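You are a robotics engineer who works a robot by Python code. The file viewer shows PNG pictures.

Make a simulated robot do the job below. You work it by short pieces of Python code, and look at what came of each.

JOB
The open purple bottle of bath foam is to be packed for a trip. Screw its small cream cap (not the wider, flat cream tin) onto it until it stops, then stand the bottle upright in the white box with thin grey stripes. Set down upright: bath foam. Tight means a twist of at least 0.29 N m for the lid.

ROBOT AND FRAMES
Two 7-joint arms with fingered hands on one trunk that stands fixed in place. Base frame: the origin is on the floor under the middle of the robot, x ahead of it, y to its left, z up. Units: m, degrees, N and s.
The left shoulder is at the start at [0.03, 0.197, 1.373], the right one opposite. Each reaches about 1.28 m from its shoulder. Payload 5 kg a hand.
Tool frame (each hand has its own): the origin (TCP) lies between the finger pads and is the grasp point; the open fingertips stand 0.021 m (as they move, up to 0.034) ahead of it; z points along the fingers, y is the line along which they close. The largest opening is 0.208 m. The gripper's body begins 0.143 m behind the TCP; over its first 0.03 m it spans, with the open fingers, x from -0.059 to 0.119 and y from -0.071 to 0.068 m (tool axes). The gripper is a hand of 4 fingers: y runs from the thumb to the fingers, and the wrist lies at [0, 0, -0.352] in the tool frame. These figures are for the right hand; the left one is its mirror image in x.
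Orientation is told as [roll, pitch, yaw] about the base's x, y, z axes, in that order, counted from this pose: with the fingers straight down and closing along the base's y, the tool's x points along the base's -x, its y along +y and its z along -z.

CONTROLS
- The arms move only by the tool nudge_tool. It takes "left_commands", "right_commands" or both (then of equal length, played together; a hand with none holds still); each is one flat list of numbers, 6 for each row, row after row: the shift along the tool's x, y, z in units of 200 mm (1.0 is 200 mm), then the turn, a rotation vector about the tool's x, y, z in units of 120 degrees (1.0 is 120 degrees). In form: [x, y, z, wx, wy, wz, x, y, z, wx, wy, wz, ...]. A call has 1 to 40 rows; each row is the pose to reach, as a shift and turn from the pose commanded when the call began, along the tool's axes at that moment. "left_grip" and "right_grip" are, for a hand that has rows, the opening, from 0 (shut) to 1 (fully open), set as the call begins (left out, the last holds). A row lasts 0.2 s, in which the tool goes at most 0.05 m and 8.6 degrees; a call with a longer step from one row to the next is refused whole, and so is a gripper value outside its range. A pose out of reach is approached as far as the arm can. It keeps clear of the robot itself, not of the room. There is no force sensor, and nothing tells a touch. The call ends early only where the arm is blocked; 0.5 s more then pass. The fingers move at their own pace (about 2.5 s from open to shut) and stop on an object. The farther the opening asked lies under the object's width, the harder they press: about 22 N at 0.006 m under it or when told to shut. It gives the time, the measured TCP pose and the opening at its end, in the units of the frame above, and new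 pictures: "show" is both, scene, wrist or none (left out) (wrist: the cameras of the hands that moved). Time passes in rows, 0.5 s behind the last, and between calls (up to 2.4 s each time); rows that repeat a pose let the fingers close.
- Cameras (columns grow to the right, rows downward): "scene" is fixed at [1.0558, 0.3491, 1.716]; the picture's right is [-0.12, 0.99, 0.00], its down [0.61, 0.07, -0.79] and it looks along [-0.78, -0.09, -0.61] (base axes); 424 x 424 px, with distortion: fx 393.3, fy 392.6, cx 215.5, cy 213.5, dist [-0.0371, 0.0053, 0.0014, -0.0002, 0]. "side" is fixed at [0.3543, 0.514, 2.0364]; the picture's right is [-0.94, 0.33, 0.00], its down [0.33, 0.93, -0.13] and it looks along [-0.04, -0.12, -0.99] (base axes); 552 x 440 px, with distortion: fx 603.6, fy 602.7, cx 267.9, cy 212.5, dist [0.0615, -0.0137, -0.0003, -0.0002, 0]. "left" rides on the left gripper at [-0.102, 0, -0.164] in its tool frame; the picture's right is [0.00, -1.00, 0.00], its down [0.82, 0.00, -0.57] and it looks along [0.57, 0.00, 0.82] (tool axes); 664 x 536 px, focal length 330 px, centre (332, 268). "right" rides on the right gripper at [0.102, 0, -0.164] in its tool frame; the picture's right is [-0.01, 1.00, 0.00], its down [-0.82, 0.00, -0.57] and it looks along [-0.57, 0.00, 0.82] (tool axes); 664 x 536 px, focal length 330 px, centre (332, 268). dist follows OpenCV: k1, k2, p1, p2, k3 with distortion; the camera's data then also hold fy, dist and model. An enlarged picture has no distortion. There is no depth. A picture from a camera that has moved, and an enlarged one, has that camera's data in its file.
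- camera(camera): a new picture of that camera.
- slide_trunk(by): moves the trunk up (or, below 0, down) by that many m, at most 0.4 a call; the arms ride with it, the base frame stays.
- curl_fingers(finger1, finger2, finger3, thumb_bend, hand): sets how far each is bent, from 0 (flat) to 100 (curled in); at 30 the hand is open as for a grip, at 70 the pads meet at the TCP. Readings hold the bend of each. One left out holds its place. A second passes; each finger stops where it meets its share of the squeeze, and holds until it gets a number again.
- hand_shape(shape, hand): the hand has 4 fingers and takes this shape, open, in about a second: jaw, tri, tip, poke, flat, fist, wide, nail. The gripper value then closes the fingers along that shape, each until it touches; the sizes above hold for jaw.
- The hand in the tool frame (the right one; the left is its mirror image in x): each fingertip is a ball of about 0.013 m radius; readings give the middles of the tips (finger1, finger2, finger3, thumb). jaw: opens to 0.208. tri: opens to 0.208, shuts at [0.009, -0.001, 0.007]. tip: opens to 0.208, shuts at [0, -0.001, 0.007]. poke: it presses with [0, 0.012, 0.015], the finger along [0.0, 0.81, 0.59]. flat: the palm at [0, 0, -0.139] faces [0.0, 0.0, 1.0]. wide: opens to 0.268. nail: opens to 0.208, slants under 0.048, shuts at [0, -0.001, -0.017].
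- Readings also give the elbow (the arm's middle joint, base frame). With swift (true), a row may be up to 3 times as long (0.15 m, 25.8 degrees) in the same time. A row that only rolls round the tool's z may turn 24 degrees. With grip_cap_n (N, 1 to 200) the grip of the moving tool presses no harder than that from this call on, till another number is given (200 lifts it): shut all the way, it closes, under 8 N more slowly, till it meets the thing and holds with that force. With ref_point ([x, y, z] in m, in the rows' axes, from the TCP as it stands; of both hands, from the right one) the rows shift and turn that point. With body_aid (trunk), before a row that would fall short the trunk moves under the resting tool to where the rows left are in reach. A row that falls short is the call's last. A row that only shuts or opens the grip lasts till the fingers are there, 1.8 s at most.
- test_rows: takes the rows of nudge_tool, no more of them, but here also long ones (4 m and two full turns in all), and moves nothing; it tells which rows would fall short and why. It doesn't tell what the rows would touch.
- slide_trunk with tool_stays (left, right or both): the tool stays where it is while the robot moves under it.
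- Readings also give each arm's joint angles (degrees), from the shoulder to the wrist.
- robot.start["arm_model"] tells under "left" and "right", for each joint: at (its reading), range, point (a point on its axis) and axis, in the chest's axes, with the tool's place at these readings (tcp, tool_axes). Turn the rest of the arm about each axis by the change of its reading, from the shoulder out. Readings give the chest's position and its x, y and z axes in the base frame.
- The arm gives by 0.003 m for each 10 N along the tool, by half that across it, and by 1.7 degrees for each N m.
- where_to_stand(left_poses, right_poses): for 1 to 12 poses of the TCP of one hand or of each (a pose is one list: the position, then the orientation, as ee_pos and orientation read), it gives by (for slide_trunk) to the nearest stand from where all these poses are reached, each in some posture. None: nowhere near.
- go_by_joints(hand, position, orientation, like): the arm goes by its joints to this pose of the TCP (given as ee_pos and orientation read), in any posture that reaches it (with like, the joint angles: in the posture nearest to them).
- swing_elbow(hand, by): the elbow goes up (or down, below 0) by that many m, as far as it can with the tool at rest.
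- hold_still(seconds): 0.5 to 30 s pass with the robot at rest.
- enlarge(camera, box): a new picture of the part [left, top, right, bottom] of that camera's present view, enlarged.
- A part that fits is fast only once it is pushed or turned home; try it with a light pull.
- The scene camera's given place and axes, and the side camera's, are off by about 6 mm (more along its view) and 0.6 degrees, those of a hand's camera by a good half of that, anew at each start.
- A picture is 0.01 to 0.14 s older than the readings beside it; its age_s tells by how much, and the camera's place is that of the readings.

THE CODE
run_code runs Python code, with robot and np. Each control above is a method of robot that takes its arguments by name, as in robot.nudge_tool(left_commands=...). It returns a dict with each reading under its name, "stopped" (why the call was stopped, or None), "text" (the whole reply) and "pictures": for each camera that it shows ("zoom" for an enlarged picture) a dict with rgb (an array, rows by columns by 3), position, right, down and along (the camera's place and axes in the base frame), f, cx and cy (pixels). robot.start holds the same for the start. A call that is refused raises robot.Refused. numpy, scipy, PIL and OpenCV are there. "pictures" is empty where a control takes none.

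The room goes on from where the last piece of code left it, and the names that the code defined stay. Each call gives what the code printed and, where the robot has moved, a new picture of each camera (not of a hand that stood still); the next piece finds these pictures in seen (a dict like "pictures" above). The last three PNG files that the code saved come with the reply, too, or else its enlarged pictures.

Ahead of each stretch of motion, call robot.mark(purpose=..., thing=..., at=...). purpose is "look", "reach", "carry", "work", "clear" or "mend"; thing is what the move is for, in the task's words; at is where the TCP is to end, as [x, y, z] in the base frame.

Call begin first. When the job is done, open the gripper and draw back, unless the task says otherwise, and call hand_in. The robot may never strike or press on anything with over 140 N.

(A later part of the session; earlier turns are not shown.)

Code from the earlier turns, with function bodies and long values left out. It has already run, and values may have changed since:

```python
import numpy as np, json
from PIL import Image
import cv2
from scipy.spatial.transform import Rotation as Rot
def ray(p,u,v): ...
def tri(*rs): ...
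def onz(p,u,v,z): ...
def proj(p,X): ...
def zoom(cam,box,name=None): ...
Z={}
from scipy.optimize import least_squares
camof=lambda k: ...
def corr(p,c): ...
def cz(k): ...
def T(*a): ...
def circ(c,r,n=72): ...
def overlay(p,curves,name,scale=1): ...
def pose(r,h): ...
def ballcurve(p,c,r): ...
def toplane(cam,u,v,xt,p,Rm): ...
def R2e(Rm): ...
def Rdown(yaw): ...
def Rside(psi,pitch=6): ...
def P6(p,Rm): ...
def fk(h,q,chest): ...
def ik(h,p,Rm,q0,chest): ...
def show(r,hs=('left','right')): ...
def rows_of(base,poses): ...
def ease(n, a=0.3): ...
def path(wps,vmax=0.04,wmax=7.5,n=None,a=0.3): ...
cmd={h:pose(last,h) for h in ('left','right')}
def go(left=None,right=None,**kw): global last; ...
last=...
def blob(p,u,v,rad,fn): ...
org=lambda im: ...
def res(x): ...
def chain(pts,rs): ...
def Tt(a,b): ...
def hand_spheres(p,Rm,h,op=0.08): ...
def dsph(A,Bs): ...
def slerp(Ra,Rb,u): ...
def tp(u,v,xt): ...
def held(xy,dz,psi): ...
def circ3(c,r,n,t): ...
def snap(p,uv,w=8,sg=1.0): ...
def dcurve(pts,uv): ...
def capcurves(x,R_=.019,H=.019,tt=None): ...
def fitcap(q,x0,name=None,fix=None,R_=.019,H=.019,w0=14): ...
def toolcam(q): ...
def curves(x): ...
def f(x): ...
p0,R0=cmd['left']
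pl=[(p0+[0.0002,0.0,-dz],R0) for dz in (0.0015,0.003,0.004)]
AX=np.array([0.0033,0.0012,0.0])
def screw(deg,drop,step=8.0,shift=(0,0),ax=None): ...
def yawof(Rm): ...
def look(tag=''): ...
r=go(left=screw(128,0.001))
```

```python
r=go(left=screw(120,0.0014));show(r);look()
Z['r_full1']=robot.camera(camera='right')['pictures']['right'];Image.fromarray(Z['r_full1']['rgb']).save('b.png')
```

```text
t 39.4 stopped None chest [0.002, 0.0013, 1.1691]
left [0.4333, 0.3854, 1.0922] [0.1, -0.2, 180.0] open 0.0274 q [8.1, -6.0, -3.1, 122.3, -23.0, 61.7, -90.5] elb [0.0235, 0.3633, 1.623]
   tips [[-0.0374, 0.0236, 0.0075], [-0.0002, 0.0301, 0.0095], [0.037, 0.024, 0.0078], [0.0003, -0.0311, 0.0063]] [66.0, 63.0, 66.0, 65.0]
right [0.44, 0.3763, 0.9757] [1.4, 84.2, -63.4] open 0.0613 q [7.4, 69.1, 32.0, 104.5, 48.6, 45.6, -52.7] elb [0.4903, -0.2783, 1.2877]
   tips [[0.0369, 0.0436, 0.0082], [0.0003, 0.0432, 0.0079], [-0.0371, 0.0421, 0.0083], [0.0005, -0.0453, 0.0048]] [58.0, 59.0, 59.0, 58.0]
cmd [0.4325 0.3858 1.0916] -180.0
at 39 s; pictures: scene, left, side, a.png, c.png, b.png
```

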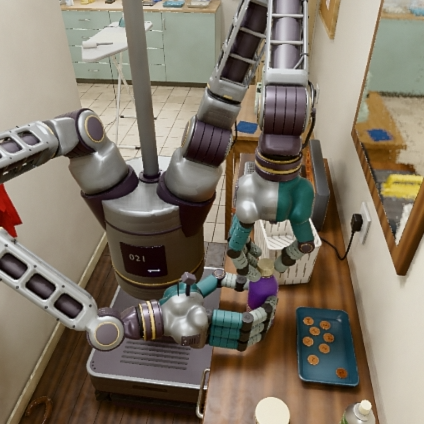

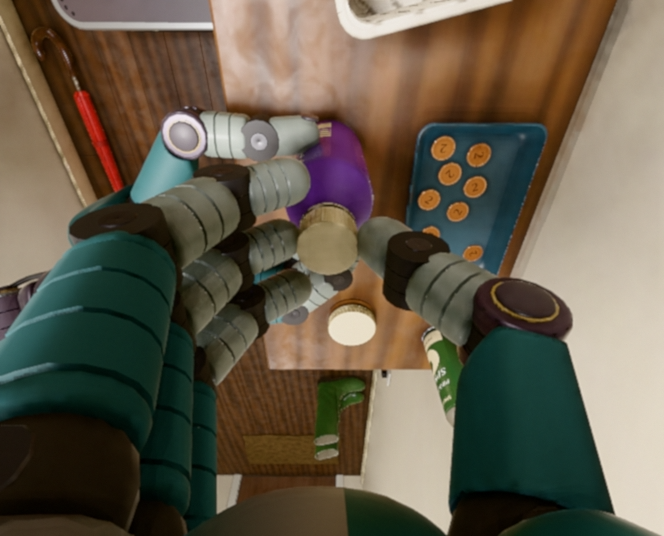

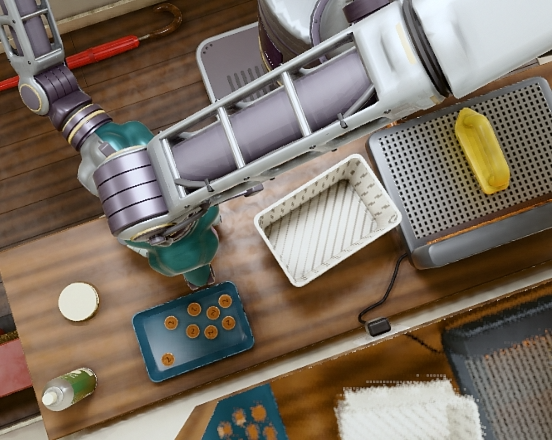

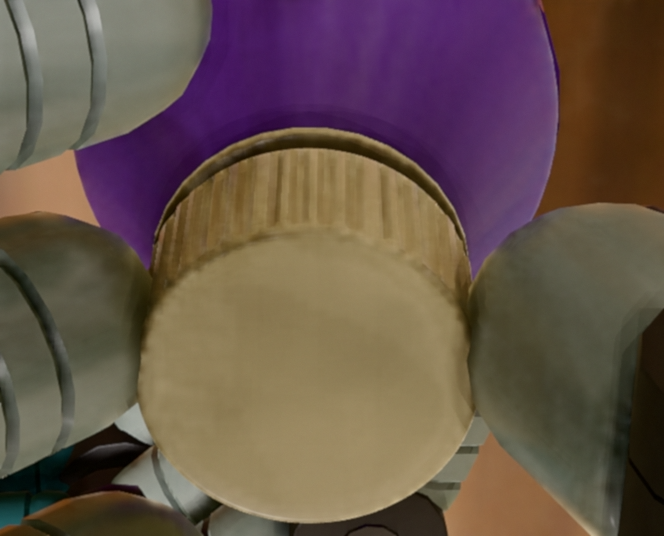

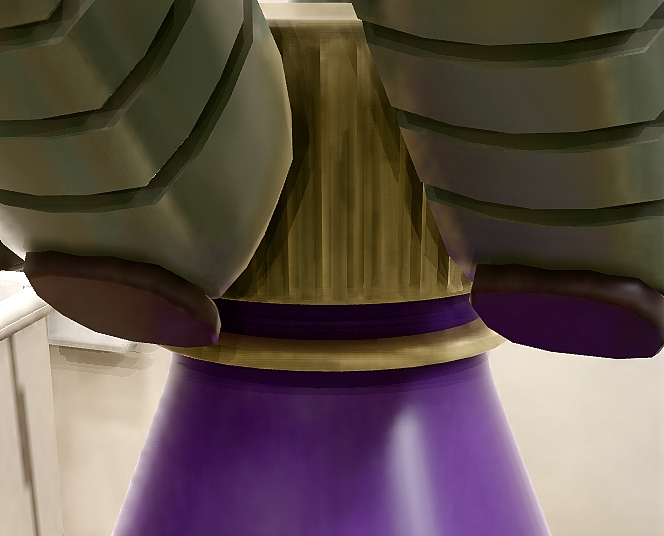

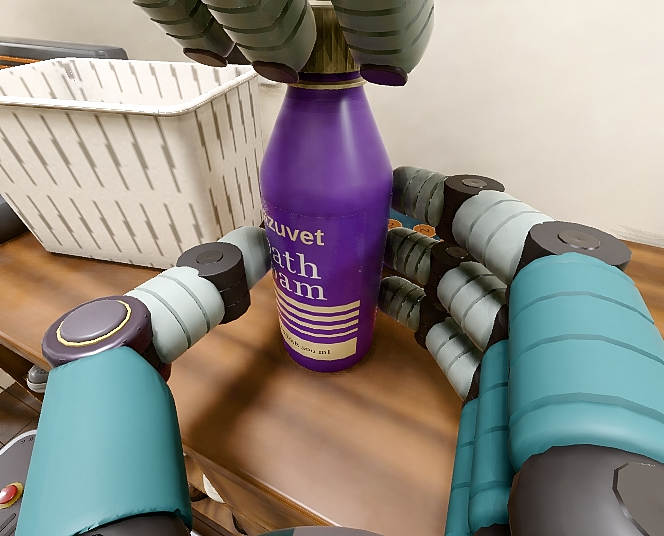

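```python
Z['l_prev']=Z['l_h']
r=go(left=screw(70,0.0008));show(r);look()
Z['r_full2']=robot.camera(camera='right')['pictures']['right'];Image.fromarray(Z['r_full2']['rgb']).save('b.png')
```

```text
t 41.7 stopped None chest [0.002, 0.0011, 1.1691]
left [0.4358, 0.389, 1.09] [-0.3, -0.2, 110.0] open 0.0264 q [4.0, -5.9, -7.2, 122.2, -23.7, 61.4, -160.2] elb [0.022, 0.3653, 1.6211]
   tips [[-0.0372, 0.0247, 0.0084], [-0.0005, 0.025, 0.0081], [0.037, 0.024, 0.0078], [-0.0004, -0.0285, 0.0059]] [66.0, 65.0, 66.0, 65.0]
right [0.4419, 0.3727, 0.9751] [0.7, 84.8, -64.2] open 0.0614 q [7.9, 69.3, 32.0, 104.5, 48.7, 46.1, -52.8] elb [0.4897, -0.2826, 1.2856]
   tips [[0.0369, 0.0436, 0.0082], [0.0003, 0.0432, 0.0079], [-0.0371, 0.0421, 0.0083], [0.0005, -0.0453, 0.0048]] [59.0, 59.0, 58.0, 58.0]
cmd [0.4358 0.3881 1.0908] 110.0
at 42 s; pictures: scene, left, side, a.png, c.png, b.png
```

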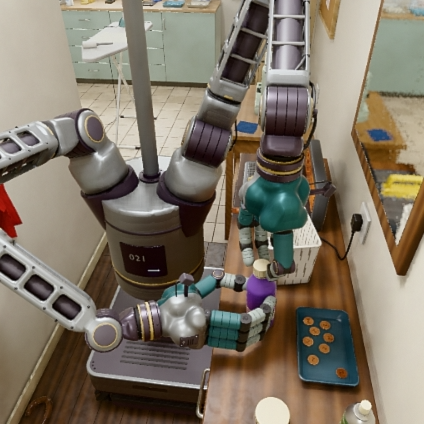

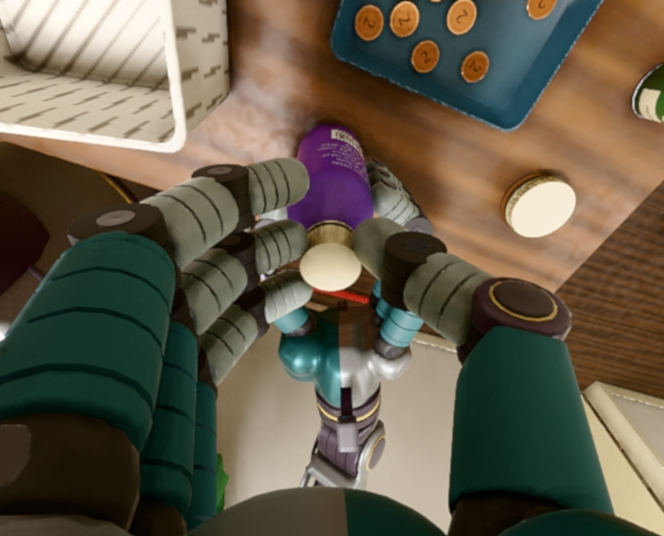

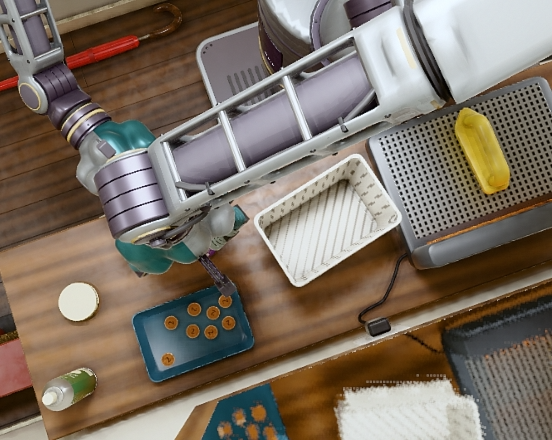

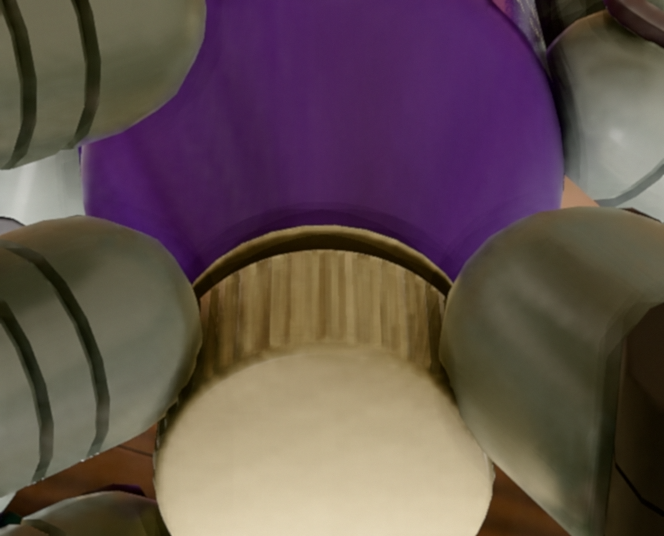

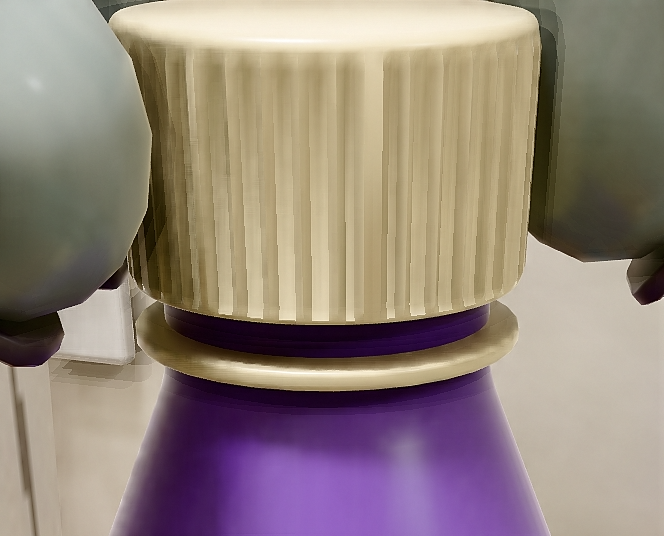

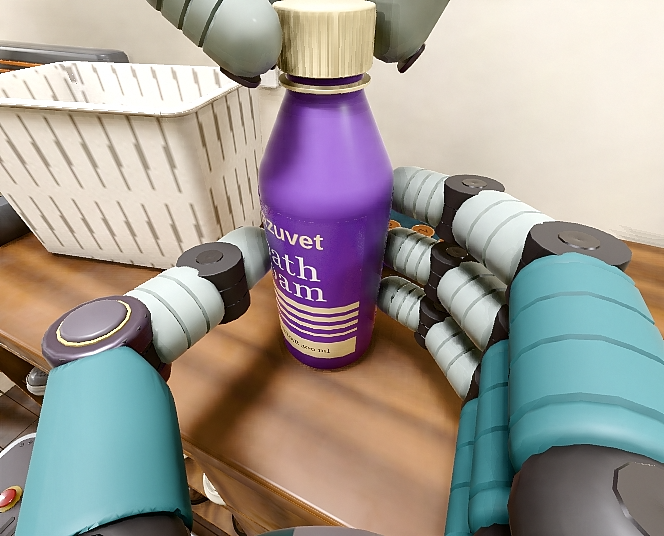

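```python
robot.mark(purpose='mend',thing='small cream cap',at=[0.433,0.386,1.091])
pl=[cmd['left']]*2+screw(-60,0.0)
r=go(left=pl,left_grip=0.066/0.208);show(r);look()
Z['r_full3']=robot.camera(camera='right')['pictures']['right'];Image.fromarray(Z['r_full3']['rgb']).save('b.png')
```

```text
t 45.1 stopped None chest [0.0021, 0.0013, 1.1691]
left [0.4323, 0.3876, 1.0918] [0.2, 0.0, 170.5] open 0.0654 q [7.1, -6.1, -4.2, 122.4, -23.0, 61.4, -100.1] elb [0.0191, 0.3653, 1.6218]
   tips [[-0.0364, 0.0448, 0.0098], [0.0003, 0.0457, 0.0079], [0.037, 0.0448, 0.0081], [-0.0004, -0.0491, 0.0055]] [57.0, 57.0, 57.0, 57.0]
right [0.4417, 0.3754, 0.9753] [1.1, 84.1, -63.6] open 0.0611 q [7.3, 69.0, 31.9, 104.4, 48.5, 45.7, -52.4] elb [0.4902, -0.2735, 1.2889]
   tips [[0.0369, 0.0436, 0.0082], [0.0003, 0.0432, 0.0079], [-0.0371, 0.0421, 0.0083], [0.0005, -0.0453, 0.0048]] [58.0, 59.0, 59.0, 58.0]
cmd [0.4328 0.3863 1.0908] 170.0
at 45 s; pictures: scene, left, side, a.png, c.png, b.png
```

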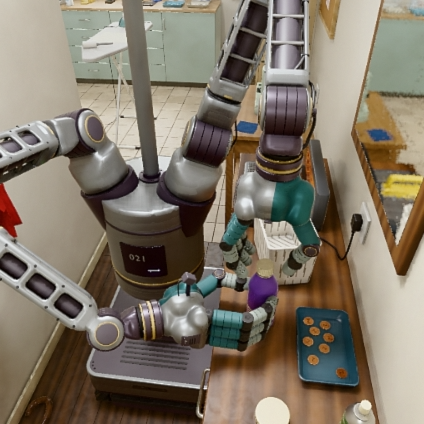

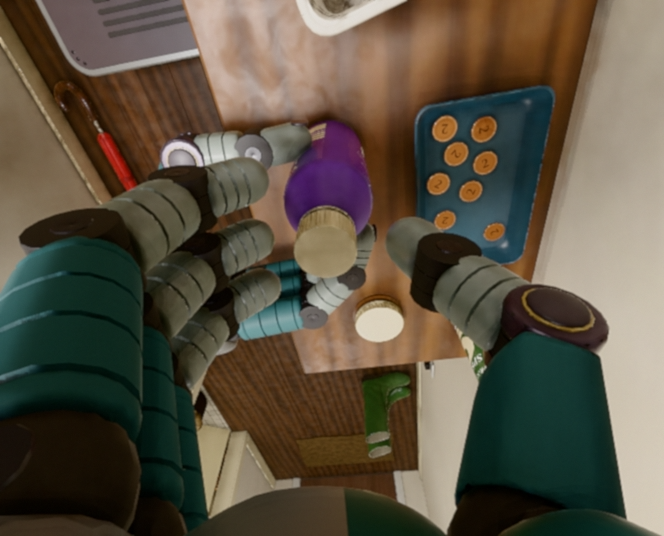

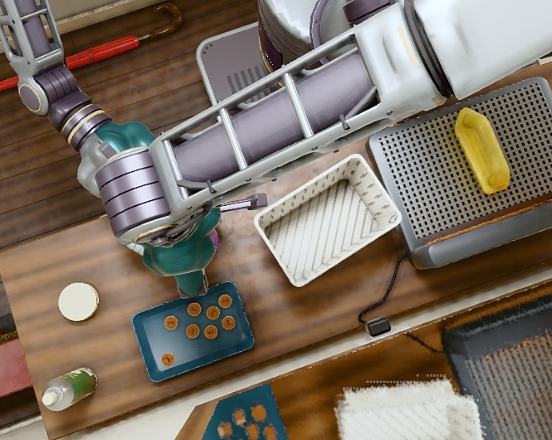

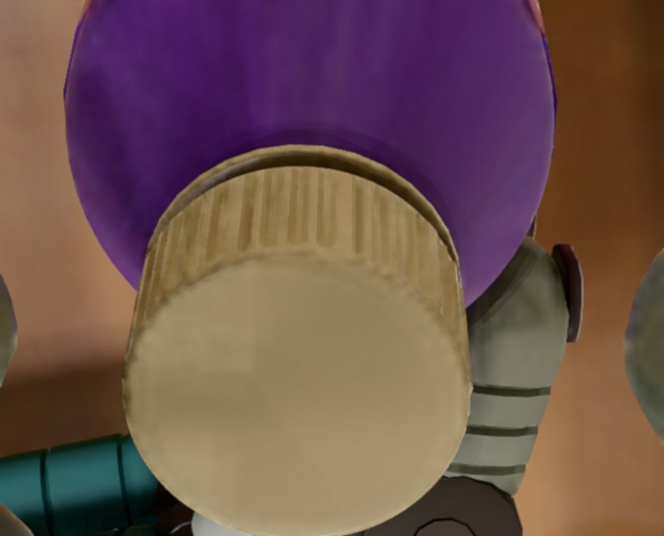

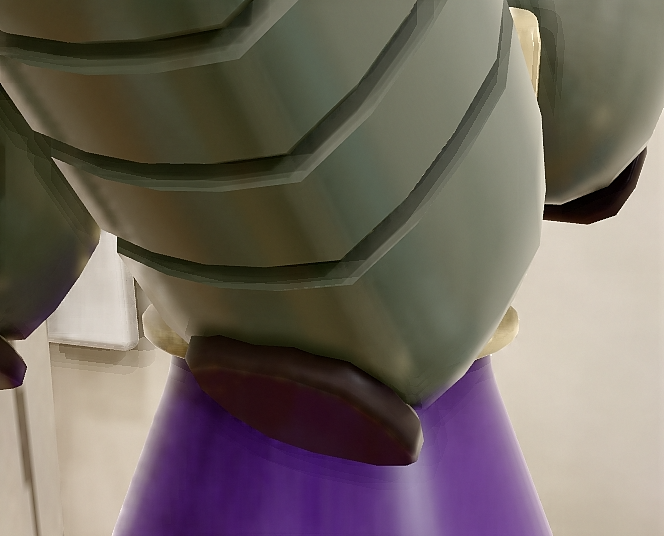

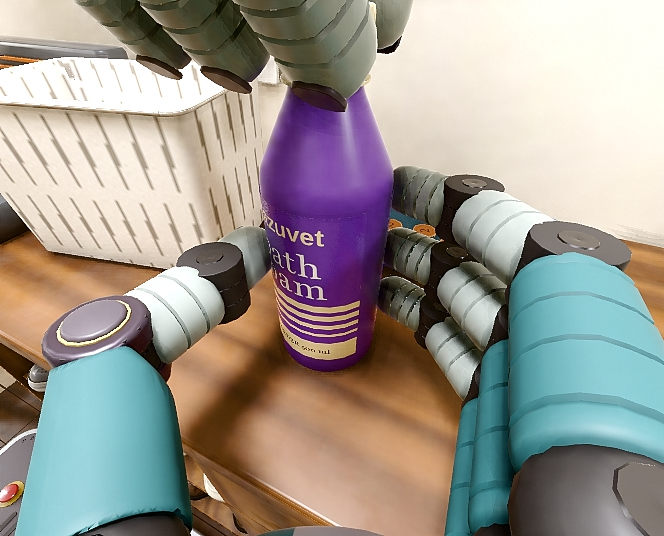

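```python
Z['l_o']=zoom('left',[222,170,442,348])
c=toolcam(Z['l_o'])
x,e=fitcap(Z['l_h'],[0.005,0.003,0.004,0,0],'a.png',w0=10);print(x,np.degrees(x[3:]),e)
tp_=np.array(last['left_fingertips'])
overlay(c,[ballcurve(c,t,rr) for t,rr in zip(tp_,(.013,.013,.013,.015))]+list(capcurves(x)),'b.png',2)
```

```text
[ 0.0062  0.0028  0.0044 -0.0381  0.0328] [-2.1809  1.8806] 1.2898725163383034
at 45 s; pictures: a.png, b.png
```

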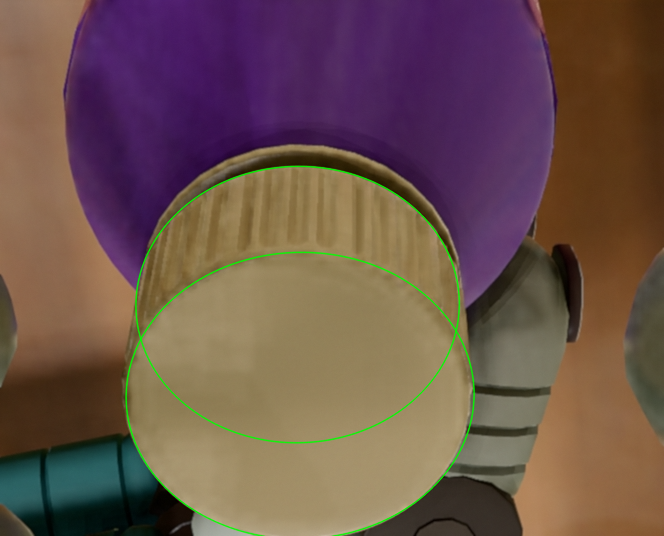

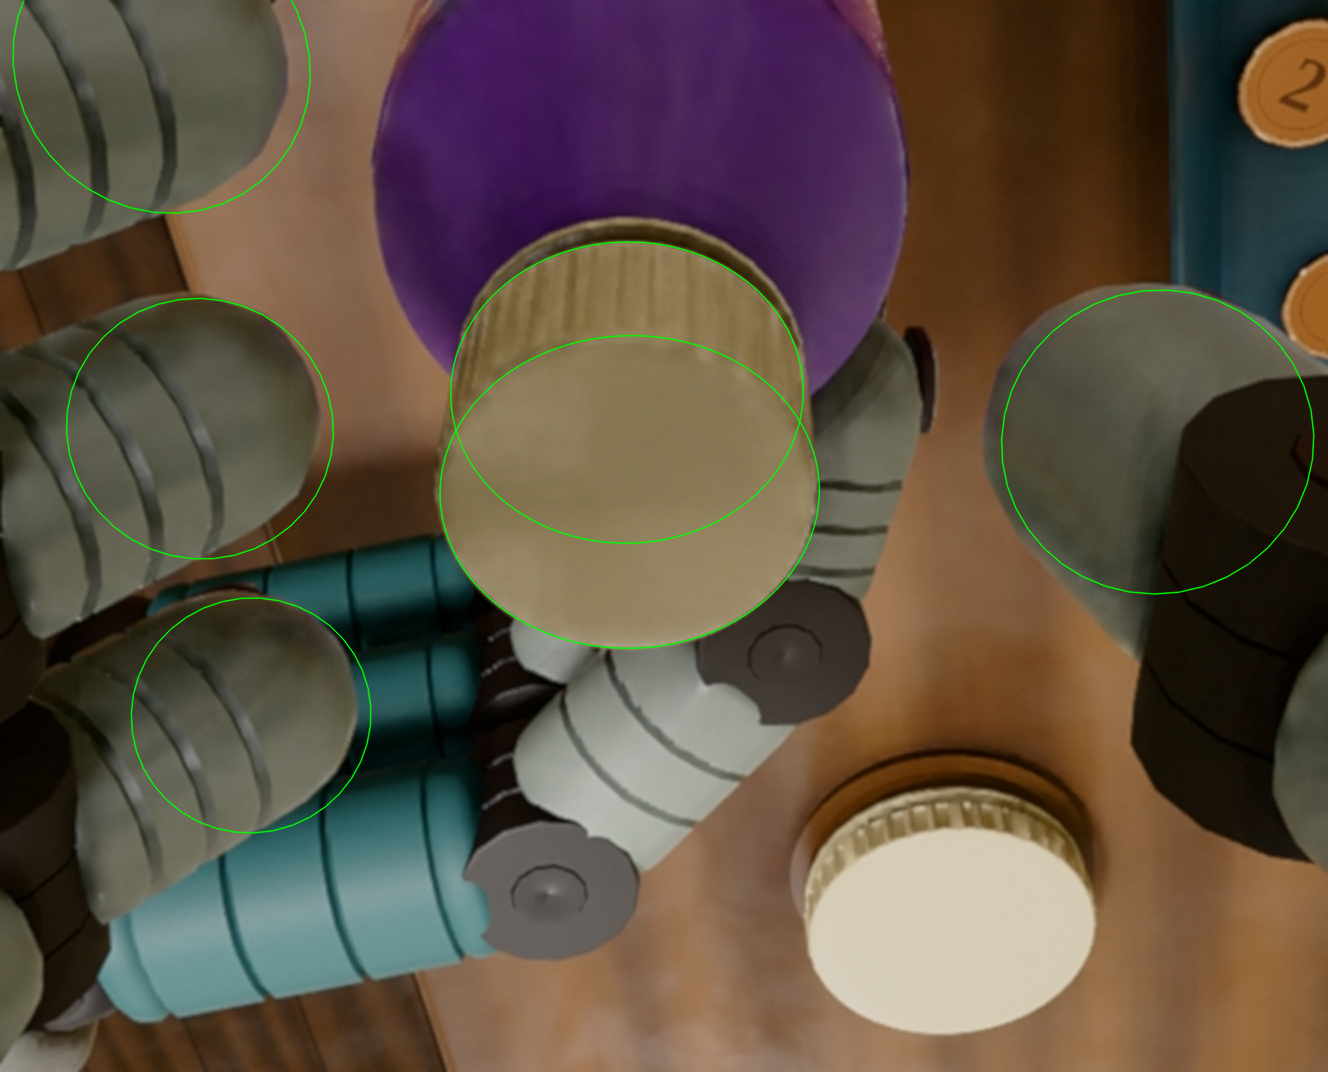

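```python
robot.mark(purpose='reach',thing='small cream cap',at=[0.438,0.384,1.090])
p0,R0=cmd['left'];dv=R0@np.array([0.0062,0.0013,0.001])
pl=[(p0+dv*u,R0) for u in (0.35,0.8,1.0)]
r=go(left=pl,left_grip=0.048/0.208);show(r);print(cmd['left'][0])
Z['l_h']=zoom('left',[272,180,392,277])
Z['l_o']=zoom('left',[222,170,442,348]);c=toolcam(Z['l_o'])
x,e=fitcap(Z['l_h'],[0.000,0.0015,0.0035,-0.03,0.03],'a.png',w0=10);print(x,np.degrees(x[3:]),e)
overlay(c,[ballcurve(c,t,rr) for t,rr in zip(np.array(last['left_fingertips']),(.013,.013,.013,.015))]+list(capcurves(x)),'b.png',2)
```

```text
t 46.2 stopped None chest [0.002, 0.0013, 1.1691]
left [0.4388, 0.3824, 1.0909] [0.1, -0.2, 170.1] open 0.0481 q [6.9, -5.3, -4.1, 121.9, -23.0, 61.4, -100.1] elb [0.0297, 0.3637, 1.6227]
   tips [[-0.0374, 0.0355, 0.008], [-0.0003, 0.0373, 0.0074], [0.038, 0.0358, 0.0078], [0.0001, -0.0368, 0.0052]] [61.0, 61.0, 61.0, 61.0]
right [0.4417, 0.3754, 0.9752] [1.1, 84.1, -63.6] open 0.0611 q [7.3, 69.0, 31.9, 104.5, 48.5, 45.7, -52.4] elb [0.4902, -0.2735, 1.2889]
   tips [[0.0369, 0.0436, 0.0082], [0.0003, 0.0432, 0.0079], [-0.0371, 0.0421, 0.0083], [0.0005, -0.0453, 0.0048]] [58.0, 59.0, 58.0, 58.0]
[0.4387 0.384  1.0898]
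[ 0.0001  0.0016  0.0033 -0.0433  0.0281] [-2.4811  1.612 ] 1.060160718400349
at 46 s; pictures: scene, left, side, a.png, b.png
```

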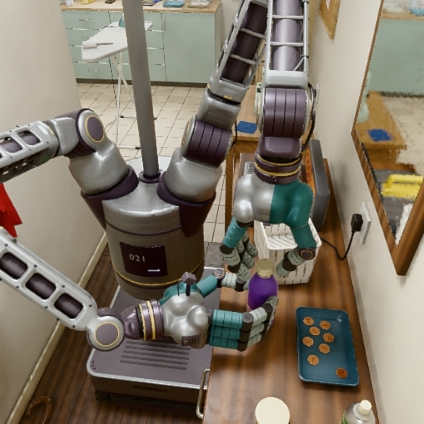

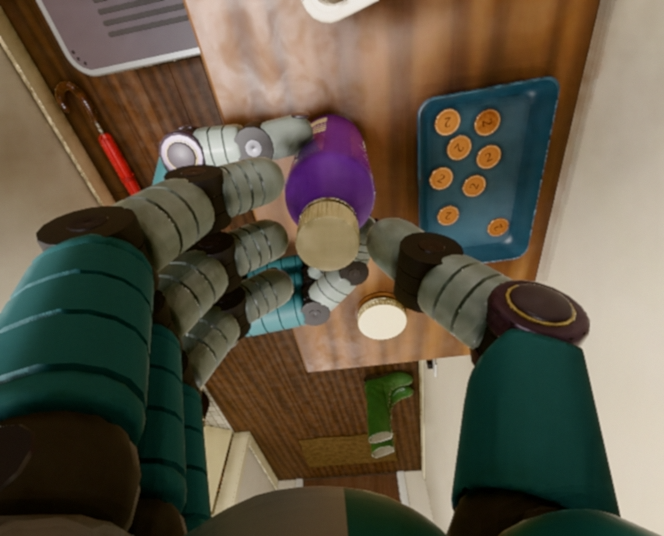

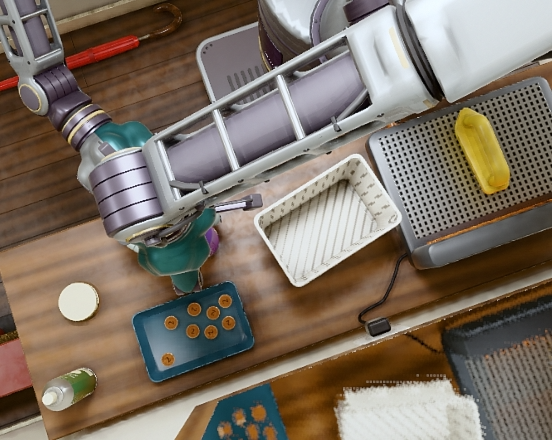

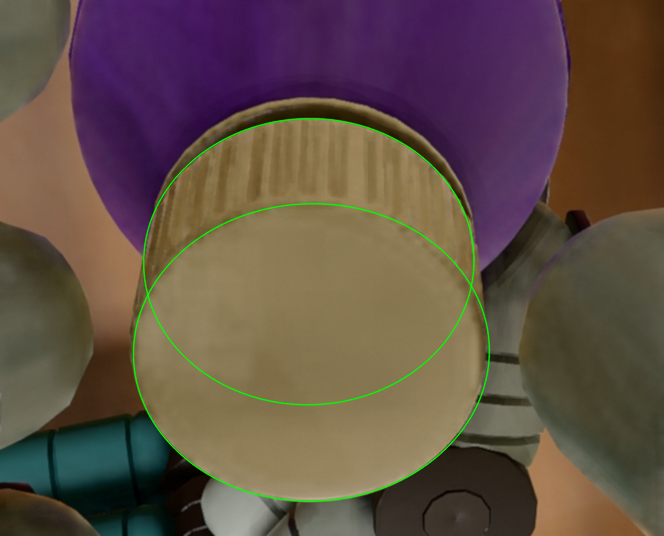

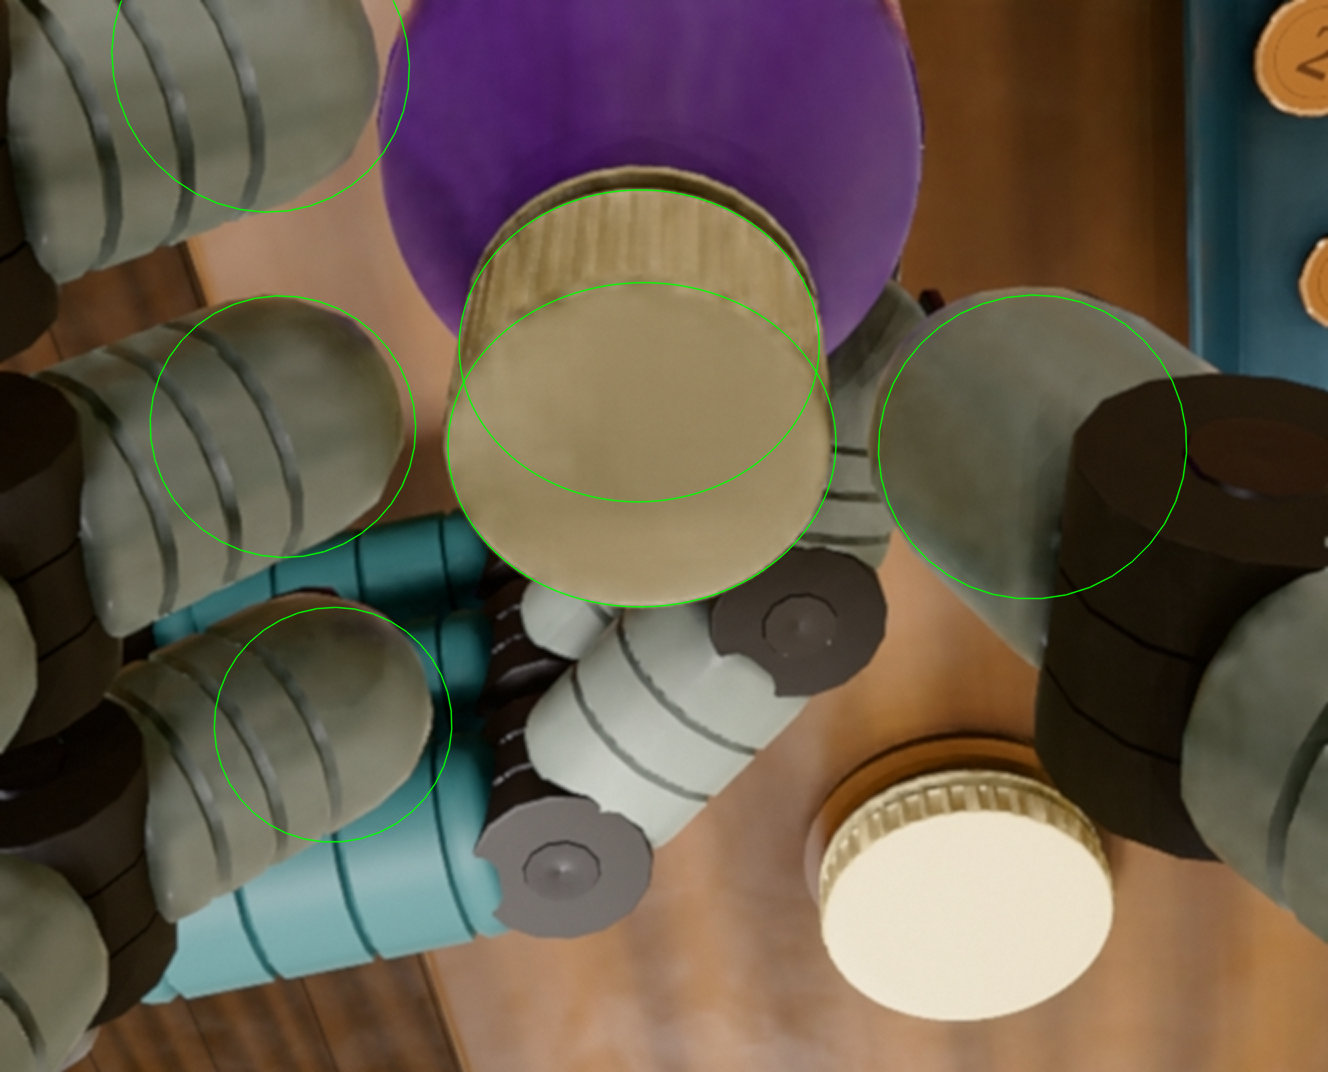

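```python
r=go(left=[cmd['left']]*3,left_grip=0.018/0.208);show(r)
def snapall():
    return dict(l=robot.camera(camera='left')['pictures']['left'],r=robot.camera(camera='right')['pictures']['right'],
      lc=zoom('left',[272,180,392,277]),rb=zoom('right',[130,0,290,129]),rl=zoom('right',[246,190,406,319]),s=zoom('scene',[225,225,305,305]),read=last,cmd=yawof(cmd['left'][1]))
def shift(a,b,box):
    x0,y0,x1,y1=box;g=lambda p:cv2.GaussianBlur(cv2.cvtColor(p['rgb'],cv2.COLOR_RGB2GRAY).astype(np.float32),(0,0),1.2)
    A,Bb=g(a),g(b);m=cv2.matchTemplate(Bb,A[y0:y1,x0:x1],cv2.TM_CCOEFF_NORMED)
    k=np.full(m.shape,-1.);k[max(0,y0-60):y0+60,max(0,x0-60):x0+60]=0;_,v,_,(i,j)=cv2.minMaxLoc((m+2*k).astype(np.float32))
    sub=lambda l,c,r_:(l-r_)/(2*(l-2*c+r_))
    return round(float(i+sub(*m[j,i-1:i+2])-x0),2),round(float(j+sub(*m[j-1:j+2,i])-y0),2),round(v,2)
def report(a,b):
    print('cmd turn %.2f  read turn %.2f  j7 %.1f'%(((a['cmd']-b['cmd']+180)%360)-180,((a['read']['left_orientation'][2]-b['read']['left_orientation'][2]+180)%360)-180,b['read']['left_joint angles'][6]))
    print('right cam: socket',shift(a['rb'],b['rb'],(330,40,520,320)),'label',shift(a['rl'],b['rl'],(130,140,360,450)))
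    print('right yaw',[round(float(np.degrees(np.arctan2(*pose(k['read'],'right')[1][[1,0],1]))),2) for k in (a,b)])
    # left hand's true turn from the tray's coins
    ga,gb=[cv2.cvtColor(k['l']['rgb'],cv2.COLOR_RGB2GRAY) for k in (a,b)]
    m=np.zeros_like(ga);m[60:205,425:560]=255;m[5:60,290:400]=255;m[295:345,355:400]=255
    pa=cv2.goodFeaturesToTrack(ga,80,0.03,5,mask=m);pb,st,_=cv2.calcOpticalFlowPyrLK(ga,gb,pa,None,winSize=(15,15),maxLevel=3)
    pa,pb=pa[st[:,0]==1,0],pb[st[:,0]==1,0];cam=a['l']
    A=np.array([onz(cam,u,v,0.895)[:2] for u,v in pa],np.float32);Bb=np.array([onz(cam,u,v,0.895)[:2] for u,v in pb],np.float32)
    Mx,inl=cv2.estimateAffinePartial2D(A*1000,Bb*1000,ransacReprojThreshold=0.8);print('left cam turn %.2f'%np.degrees(np.arctan2(Mx[1,0],Mx[0,0])),int(inl.sum()),len(A))
    Image.fromarray(np.concatenate([a['lc']['rgb'][60:300],b['lc']['rgb'][60:300]],0)).save('a.png')
S0=snapall()
AX=np.array([0.0005,0.0002,0])
robot.mark(purpose='work',thing='small cream cap',at=[float(a) for a in cmd['left'][0]])
r=go(left=screw(4,0,step=1.4));show(r)
S1=snapall();report(S0,S1)
Image.fromarray(S1['lc']['rgb']).save('b.png')
```

```text
t 47.8 stopped None chest [0.0021, 0.0012, 1.1691]
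left [0.4391, 0.3834, 1.0885] [0.2, -0.1, 170.1] open 0.03 q [6.9, -5.2, -4.2, 121.8, -22.8, 61.3, -100.4] elb [0.0289, 0.3647, 1.621]
   tips [[-0.0369, 0.0181, 0.0053], [-0.0002, 0.0326, 0.0091], [0.0367, 0.0193, 0.0052], [-0.0002, -0.0264, 0.0036]] [69.0, 62.0, 69.0, 65.0]
right [0.4408, 0.375, 0.9759] [3.7, 84.4, -60.9] open 0.0611 q [7.5, 69.1, 32.0, 104.4, 48.4, 45.9, -52.8] elb [0.4896, -0.2796, 1.2874]
   tips [[0.0369, 0.0436, 0.0082], [0.0003, 0.0432, 0.0079], [-0.0371, 0.0421, 0.0083], [0.0005, -0.0453, 0.0048]] [59.0, 59.0, 58.0, 58.0]
t 48.9 stopped None chest [0.0022, 0.0012, 1.1691]
left [0.4395, 0.3829, 1.0888] [0.0, 0.0, 166.2] open 0.0288 q [6.7, -5.3, -4.3, 121.9, -22.9, 61.2, -103.9] elb [0.0278, 0.3644, 1.621]
   tips [[-0.0369, 0.0181, 0.0053], [-0.0002, 0.0326, 0.0091], [0.0371, 0.0181, 0.005], [0.0, -0.0261, 0.004]] [69.0, 62.0, 69.0, 65.0]
right [0.441, 0.3751, 0.976] [4.0, 84.4, -61.1] open 0.0611 q [7.7, 69.1, 32.1, 104.7, 48.7, 45.6, -53.1] elb [0.49, -0.2789, 1.2857]
   tips [[0.0369, 0.0436, 0.0082], [0.0003, 0.0432, 0.0079], [-0.0371, 0.0421, 0.0083], [0.0005, -0.0453, 0.0048]] [59.0, 59.0, 59.0, 58.0]
cmd turn 4.00  read turn 3.90  j7 -103.9
right cam: socket (-14.22, 0.94, 0.87) label (-2.67, -0.16, 0.99)
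right yaw [25.42, 24.92]
left cam turn 3.21 43 80
at 49 s; pictures: scene, left, side, a.png, b.png
```

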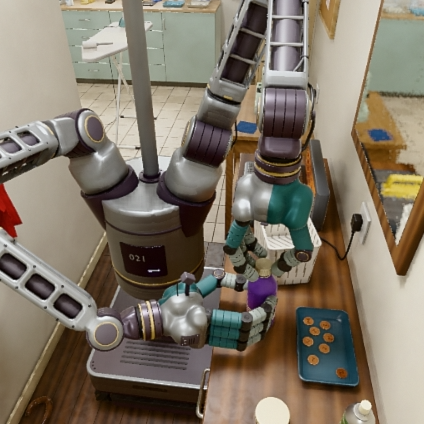

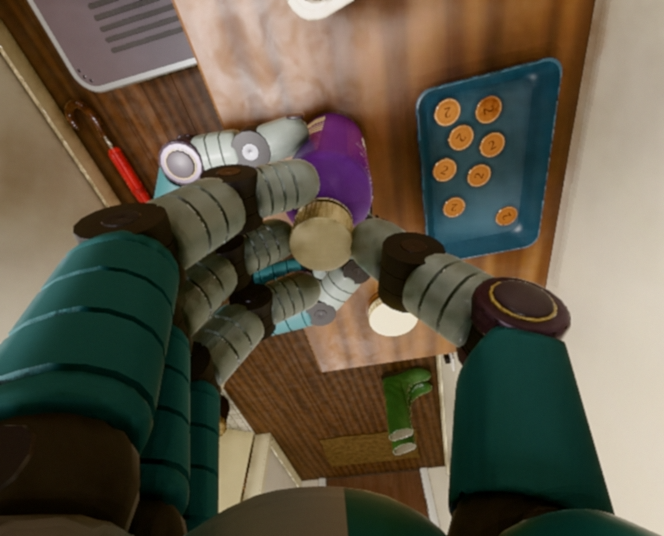

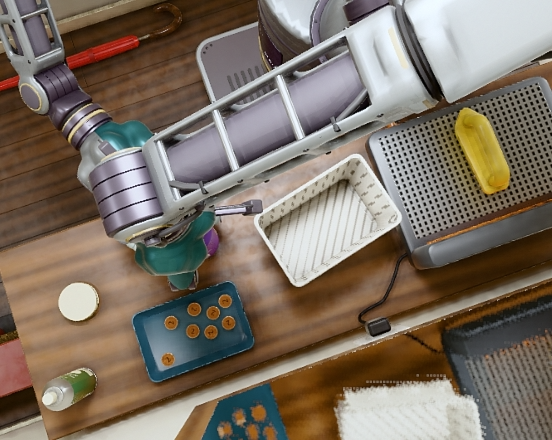

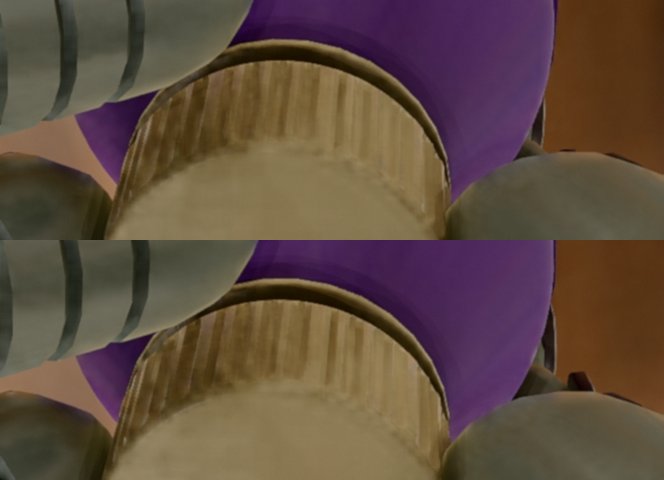

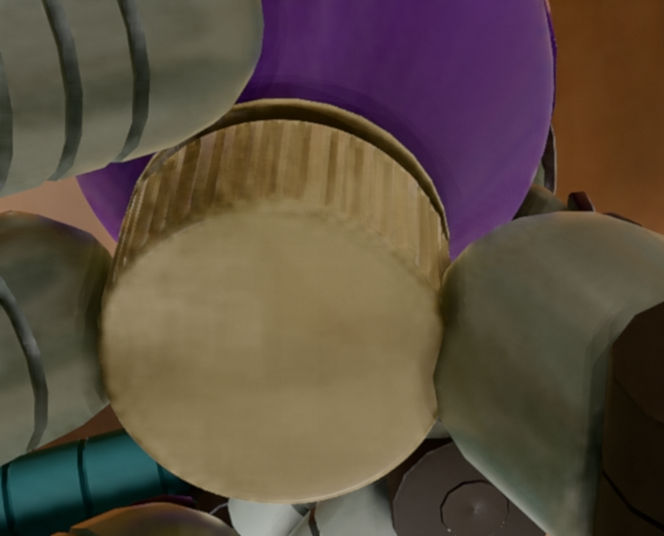

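```python
r=go(left=screw(4,0,step=1.4));show(r)
S2=snapall();report(S1,S2);report(S0,S2)
Image.fromarray(S2['lc']['rgb']).save('b.png')
```

```text
t 50.1 stopped None chest [0.0022, 0.0012, 1.1691]
left [0.439, 0.3835, 1.0887] [0.1, 0.1, 162.7] open 0.0284 q [6.5, -5.4, -4.6, 122.0, -22.8, 61.2, -107.8] elb [0.0257, 0.3643, 1.6214]
   tips [[-0.0369, 0.0174, 0.0045], [0.0006, 0.0317, 0.0089], [0.0371, 0.0181, 0.005], [0.0006, -0.0267, 0.0038]] [69.0, 62.0, 69.0, 65.0]
right [0.4408, 0.3754, 0.9759] [3.8, 84.4, -61.2] open 0.0609 q [7.7, 69.1, 32.2, 104.8, 48.8, 45.4, -53.1] elb [0.49, -0.2789, 1.2857]
   tips [[0.0372, 0.0421, 0.0084], [0.0003, 0.0432, 0.0079], [-0.0371, 0.0421, 0.0083], [0.0005, -0.0453, 0.0048]] [59.0, 59.0, 59.0, 58.0]
cmd turn 4.00  read turn 3.50  j7 -107.8
right cam: socket (-9.38, -0.66, 0.91) label (-1.64, -1.25, 0.99)
right yaw [24.92, 25.02]
left cam turn 3.38 45 80
cmd turn 8.00  read turn 7.40  j7 -107.8
right cam: socket (-26.93, -0.31, 0.77) label (-4.3, -1.0, 0.98)
right yaw [25.42, 25.02]
left cam turn 6.44 20 80
at 50 s; pictures: scene, left, side, a.png, b.png
```

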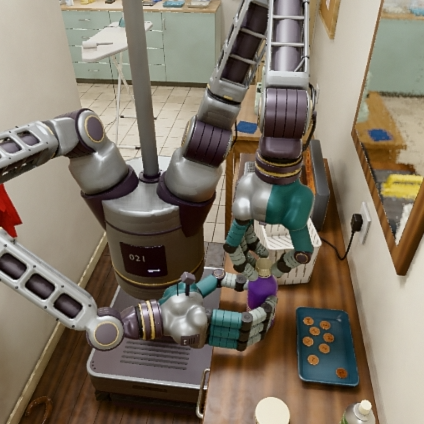

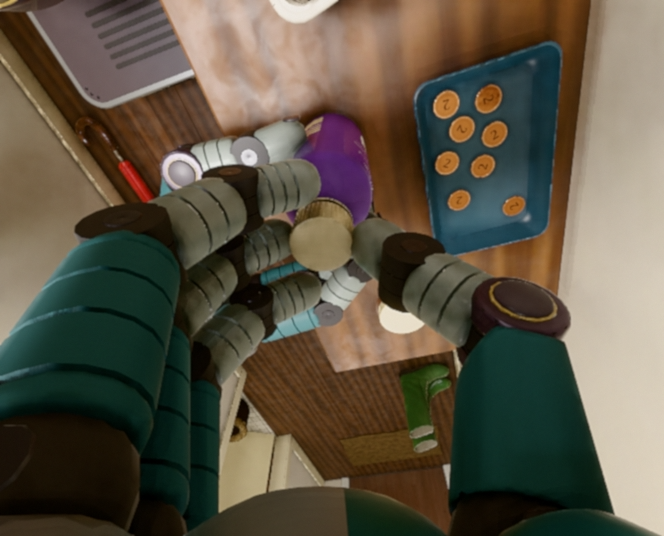

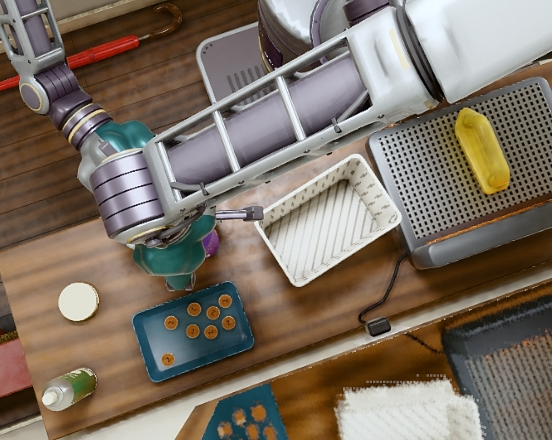

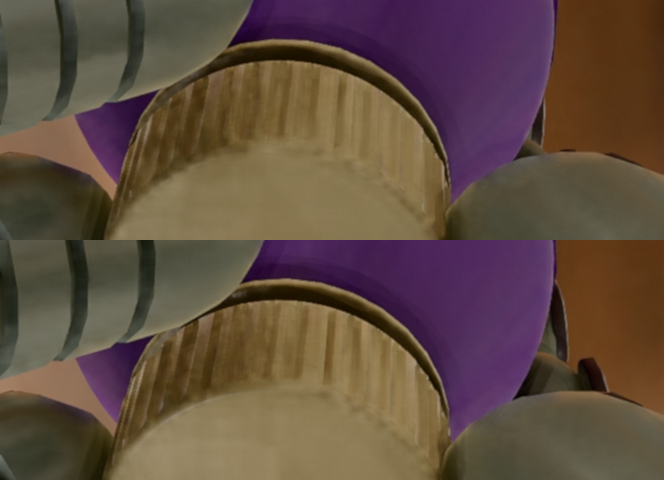

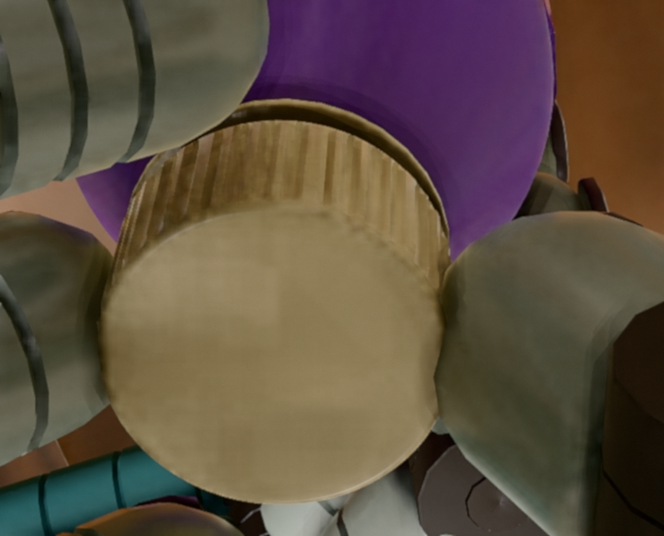

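```python
def onplane(cam,u,v,n,d0):
    o,d=ray(cam,u,v);n=np.array(n,float);return o+d*(d0-o@n)/(d@n)
nb=np.array([0.974,0.227,0])
def egomotion(a,b,regions,tcp):
    ga,gb=[cv2.cvtColor(k['rgb'],cv2.COLOR_RGB2GRAY) for k in (a,b)];X=[];U=[]
    for polyg,(n,d0) in regions:
        m=np.zeros_like(ga);cv2.fillPoly(m,[np.array(polyg,np.int32)],255)
        pa=cv2.goodFeaturesToTrack(ga,50,0.04,4,mask=m)
        if pa is None: continue
        pb,st,_=cv2.calcOpticalFlowPyrLK(ga,gb,pa,None,winSize=(13,13),maxLevel=2);pc,_,_=cv2.calcOpticalFlowPyrLK(gb,ga,pb,None,winSize=(13,13),maxLevel=2)
        ok=(st[:,0]==1)&(np.linalg.norm(pc-pa,axis=2)[:,0]<0.4)
        X+=[onplane(a,u,v,n,d0) for u,v in pa[ok,0]];U+=list(pb[ok,0])
    X=np.array(X);U=np.array(U)
    def f(x):
        Q=Rot.from_rotvec(np.radians(x[3:])).as_matrix();q=dict(a);q['position']=tcp+Q@(a['position']-tcp)+x[:3]/1000
        for k in('right','down','along'):q[k]=Q@a[k]
        return (proj(q,X)-U).ravel()
    r_=least_squares(f,np.zeros(6),loss='cauchy',f_scale=0.4);sd=np.sqrt(np.diag(np.linalg.inv(r_.jac.T@r_.jac)))*0.3
    return r_.x.round(2),sd.round(2),len(X),round(float(np.median(abs(r_.fun))),2)
regR=[([(205,3),(268,3),(268,60),(205,60)],((0,1,0),0.642)),([(10,115),(175,125),(190,225),(60,235)],(nb,nb@[0.32,0.44,0])),([(5,42),(130,48),(130,58),(5,58)],((0,1,0),0.57)),([(250,400),(430,390),(440,510),(360,510)],((0,0,1),0.886)),([(3,400),(25,400),(20,530),(3,530)],((0,0,1),0.25))]
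regL=[([(425,85),(555,62),(535,240),(440,250)],((0,0,1),0.892)),([(370,375),(450,360),(445,470),(310,475)],((0,0,1),0.05)),([(40,5),(175,5),(180,60),(90,80)],((0,0,1),0.27)),([(60,100),(90,100),(150,185),(130,190)],((0,0,1),0.02)),([(290,3),(330,3),(320,22),(292,18)],((0,0,1),1.034))]
def give(a,b):
    print(' right',egomotion(a['r'],b['r'],regR,np.array(a['read']['right_ee_pos'])))
    print(' left ',egomotion(a['l'],b['l'],regL,np.array(a['read']['left_ee_pos'])))
    for h in('left','right'):
        Ra,Rb=[fk(h,np.array(k['read'][h+'_joint angles']),np.zeros(3))[1] for k in(a,b)];print(' fk',h,np.degrees(Rot.from_matrix(Rb@Ra.T).as_rotvec()).round(2))
give(S0,S1);give(S1,S2)
print('right, open fingers -> now',egomotion(Z['r_full3'],S2['r'],regR,np.array(last['right_ee_pos'])))
print('right, before screwing -> open fingers',egomotion(Z['r_full0'],Z['r_full3'],regR,np.array(last['right_ee_pos'])))
print('right, before screwing -> free turning',egomotion(Z['r_full0'],Z['r_full1'],regR,np.array(last['right_ee_pos'])))
Image.fromarray(S2['r']['rgb']).save('a.png')
```

```text
right (array([ 0.68,  0.06, -0.1 ,  0.01,  0.01, -0.25]), array([0.13, 0.09, 0.06, 0.01, 0.01, 0.02]), 97, 0.38)
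 left  (array([ 0.73, -0.31, -0.32,  0.09, -0.14, -3.74]), array([0.11, 0.19, 0.3 , 0.02, 0.01, 0.02]), 97, 0.24)
 fk left [ 0.09 -0.14 -3.64]
 fk right [ 0.03  0.08 -0.27]
 right (array([-0.75,  0.48,  0.25, -0.08, -0.04, -0.12]), array([0.15, 0.08, 0.1 , 0.01, 0.01, 0.02]), 73, 0.46)
 left  (array([-0.36,  0.25,  0.07, -0.16, -0.03, -3.69]), array([0.16, 0.13, 0.25, 0.03, 0.02, 0.03]), 67, 0.25)
 fk left [-0.1   0.03 -3.76]
 fk right [-0.04  0.04 -0.08]
right, open fingers -> now (array([-0.87,  0.12,  0.23,  0.41, -0.16, -0.23]), array([0.27, 0.12, 0.35, 0.03, 0.03, 0.03]), 27, 0.77)
right, before screwing -> open fingers (array([ 1.35, -0.79,  0.16, -0.16, -0.16, -0.14]), array([0.14, 0.08, 0.1 , 0.03, 0.02, 0.04]), 50, 0.41)
right, before screwing -> free turning (array([-0.05,  0.11, -0.12,  0.07, -0.18, -0.09]), array([0.11, 0.08, 0.07, 0.02, 0.01, 0.02]), 86, 0.36)
at 50 s; pictures: a.png
```

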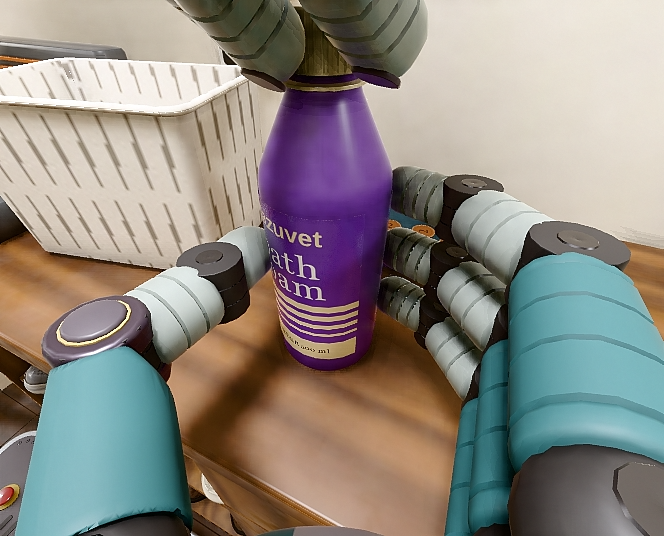

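```python
r=go(left=screw(5,0,step=1.7));show(r)
S3=snapall();give(S2,S3)
print('label',shift(S2['rl'],S3['rl'],(130,140,360,450)))
Image.fromarray(np.concatenate([k['lc']['rgb'][90:260] for k in (S0,S1,S2,S3)],0)).save('a.png')
Image.fromarray(S3['lc']['rgb']).save('b.png')
```

```text
t 50.9 stopped None chest [0.0021, 0.0012, 1.1691]
left [0.4395, 0.3834, 1.089] [0.2, -0.2, 157.8] open 0.0269 q [6.2, -5.2, -4.7, 121.8, -23.1, 61.5, -112.3] elb [0.0299, 0.3663, 1.6249]
   tips [[-0.0369, 0.0174, 0.0045], [0.0006, 0.0317, 0.0089], [0.0371, 0.0181, 0.005], [0.0003, -0.0263, 0.0048]] [69.0, 62.0, 69.0, 65.0]
right [0.4409, 0.3755, 0.9759] [4.3, 84.3, -60.9] open 0.0609 q [7.7, 69.1, 32.2, 104.9, 48.9, 45.2, -53.2] elb [0.4903, -0.2836, 1.285]
   tips [[0.0372, 0.0421, 0.0084], [0.0002, 0.0422, 0.0084], [-0.0371, 0.0421, 0.0083], [0.0005, -0.0453, 0.0048]] [59.0, 59.0, 59.0, 58.0]
 right (array([ 0.27, -0.06, -0.12, -0.04, -0.07, -0.12]), array([0.06, 0.04, 0.04, 0.01, 0.01, 0.01]), 124, 0.15)
 left  (array([ 0.39, -0.56, -0.29,  0.21,  0.21, -4.82]), array([0.19, 0.23, 0.45, 0.03, 0.02, 0.02]), 76, 0.34)
 fk left [ 0.29  0.24 -4.83]
 fk right [-0.09 -0.03 -0.1 ]
label (-1.23, -0.29, 0.99)
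at 51 s; pictures: scene, left, side, a.png, b.png
```

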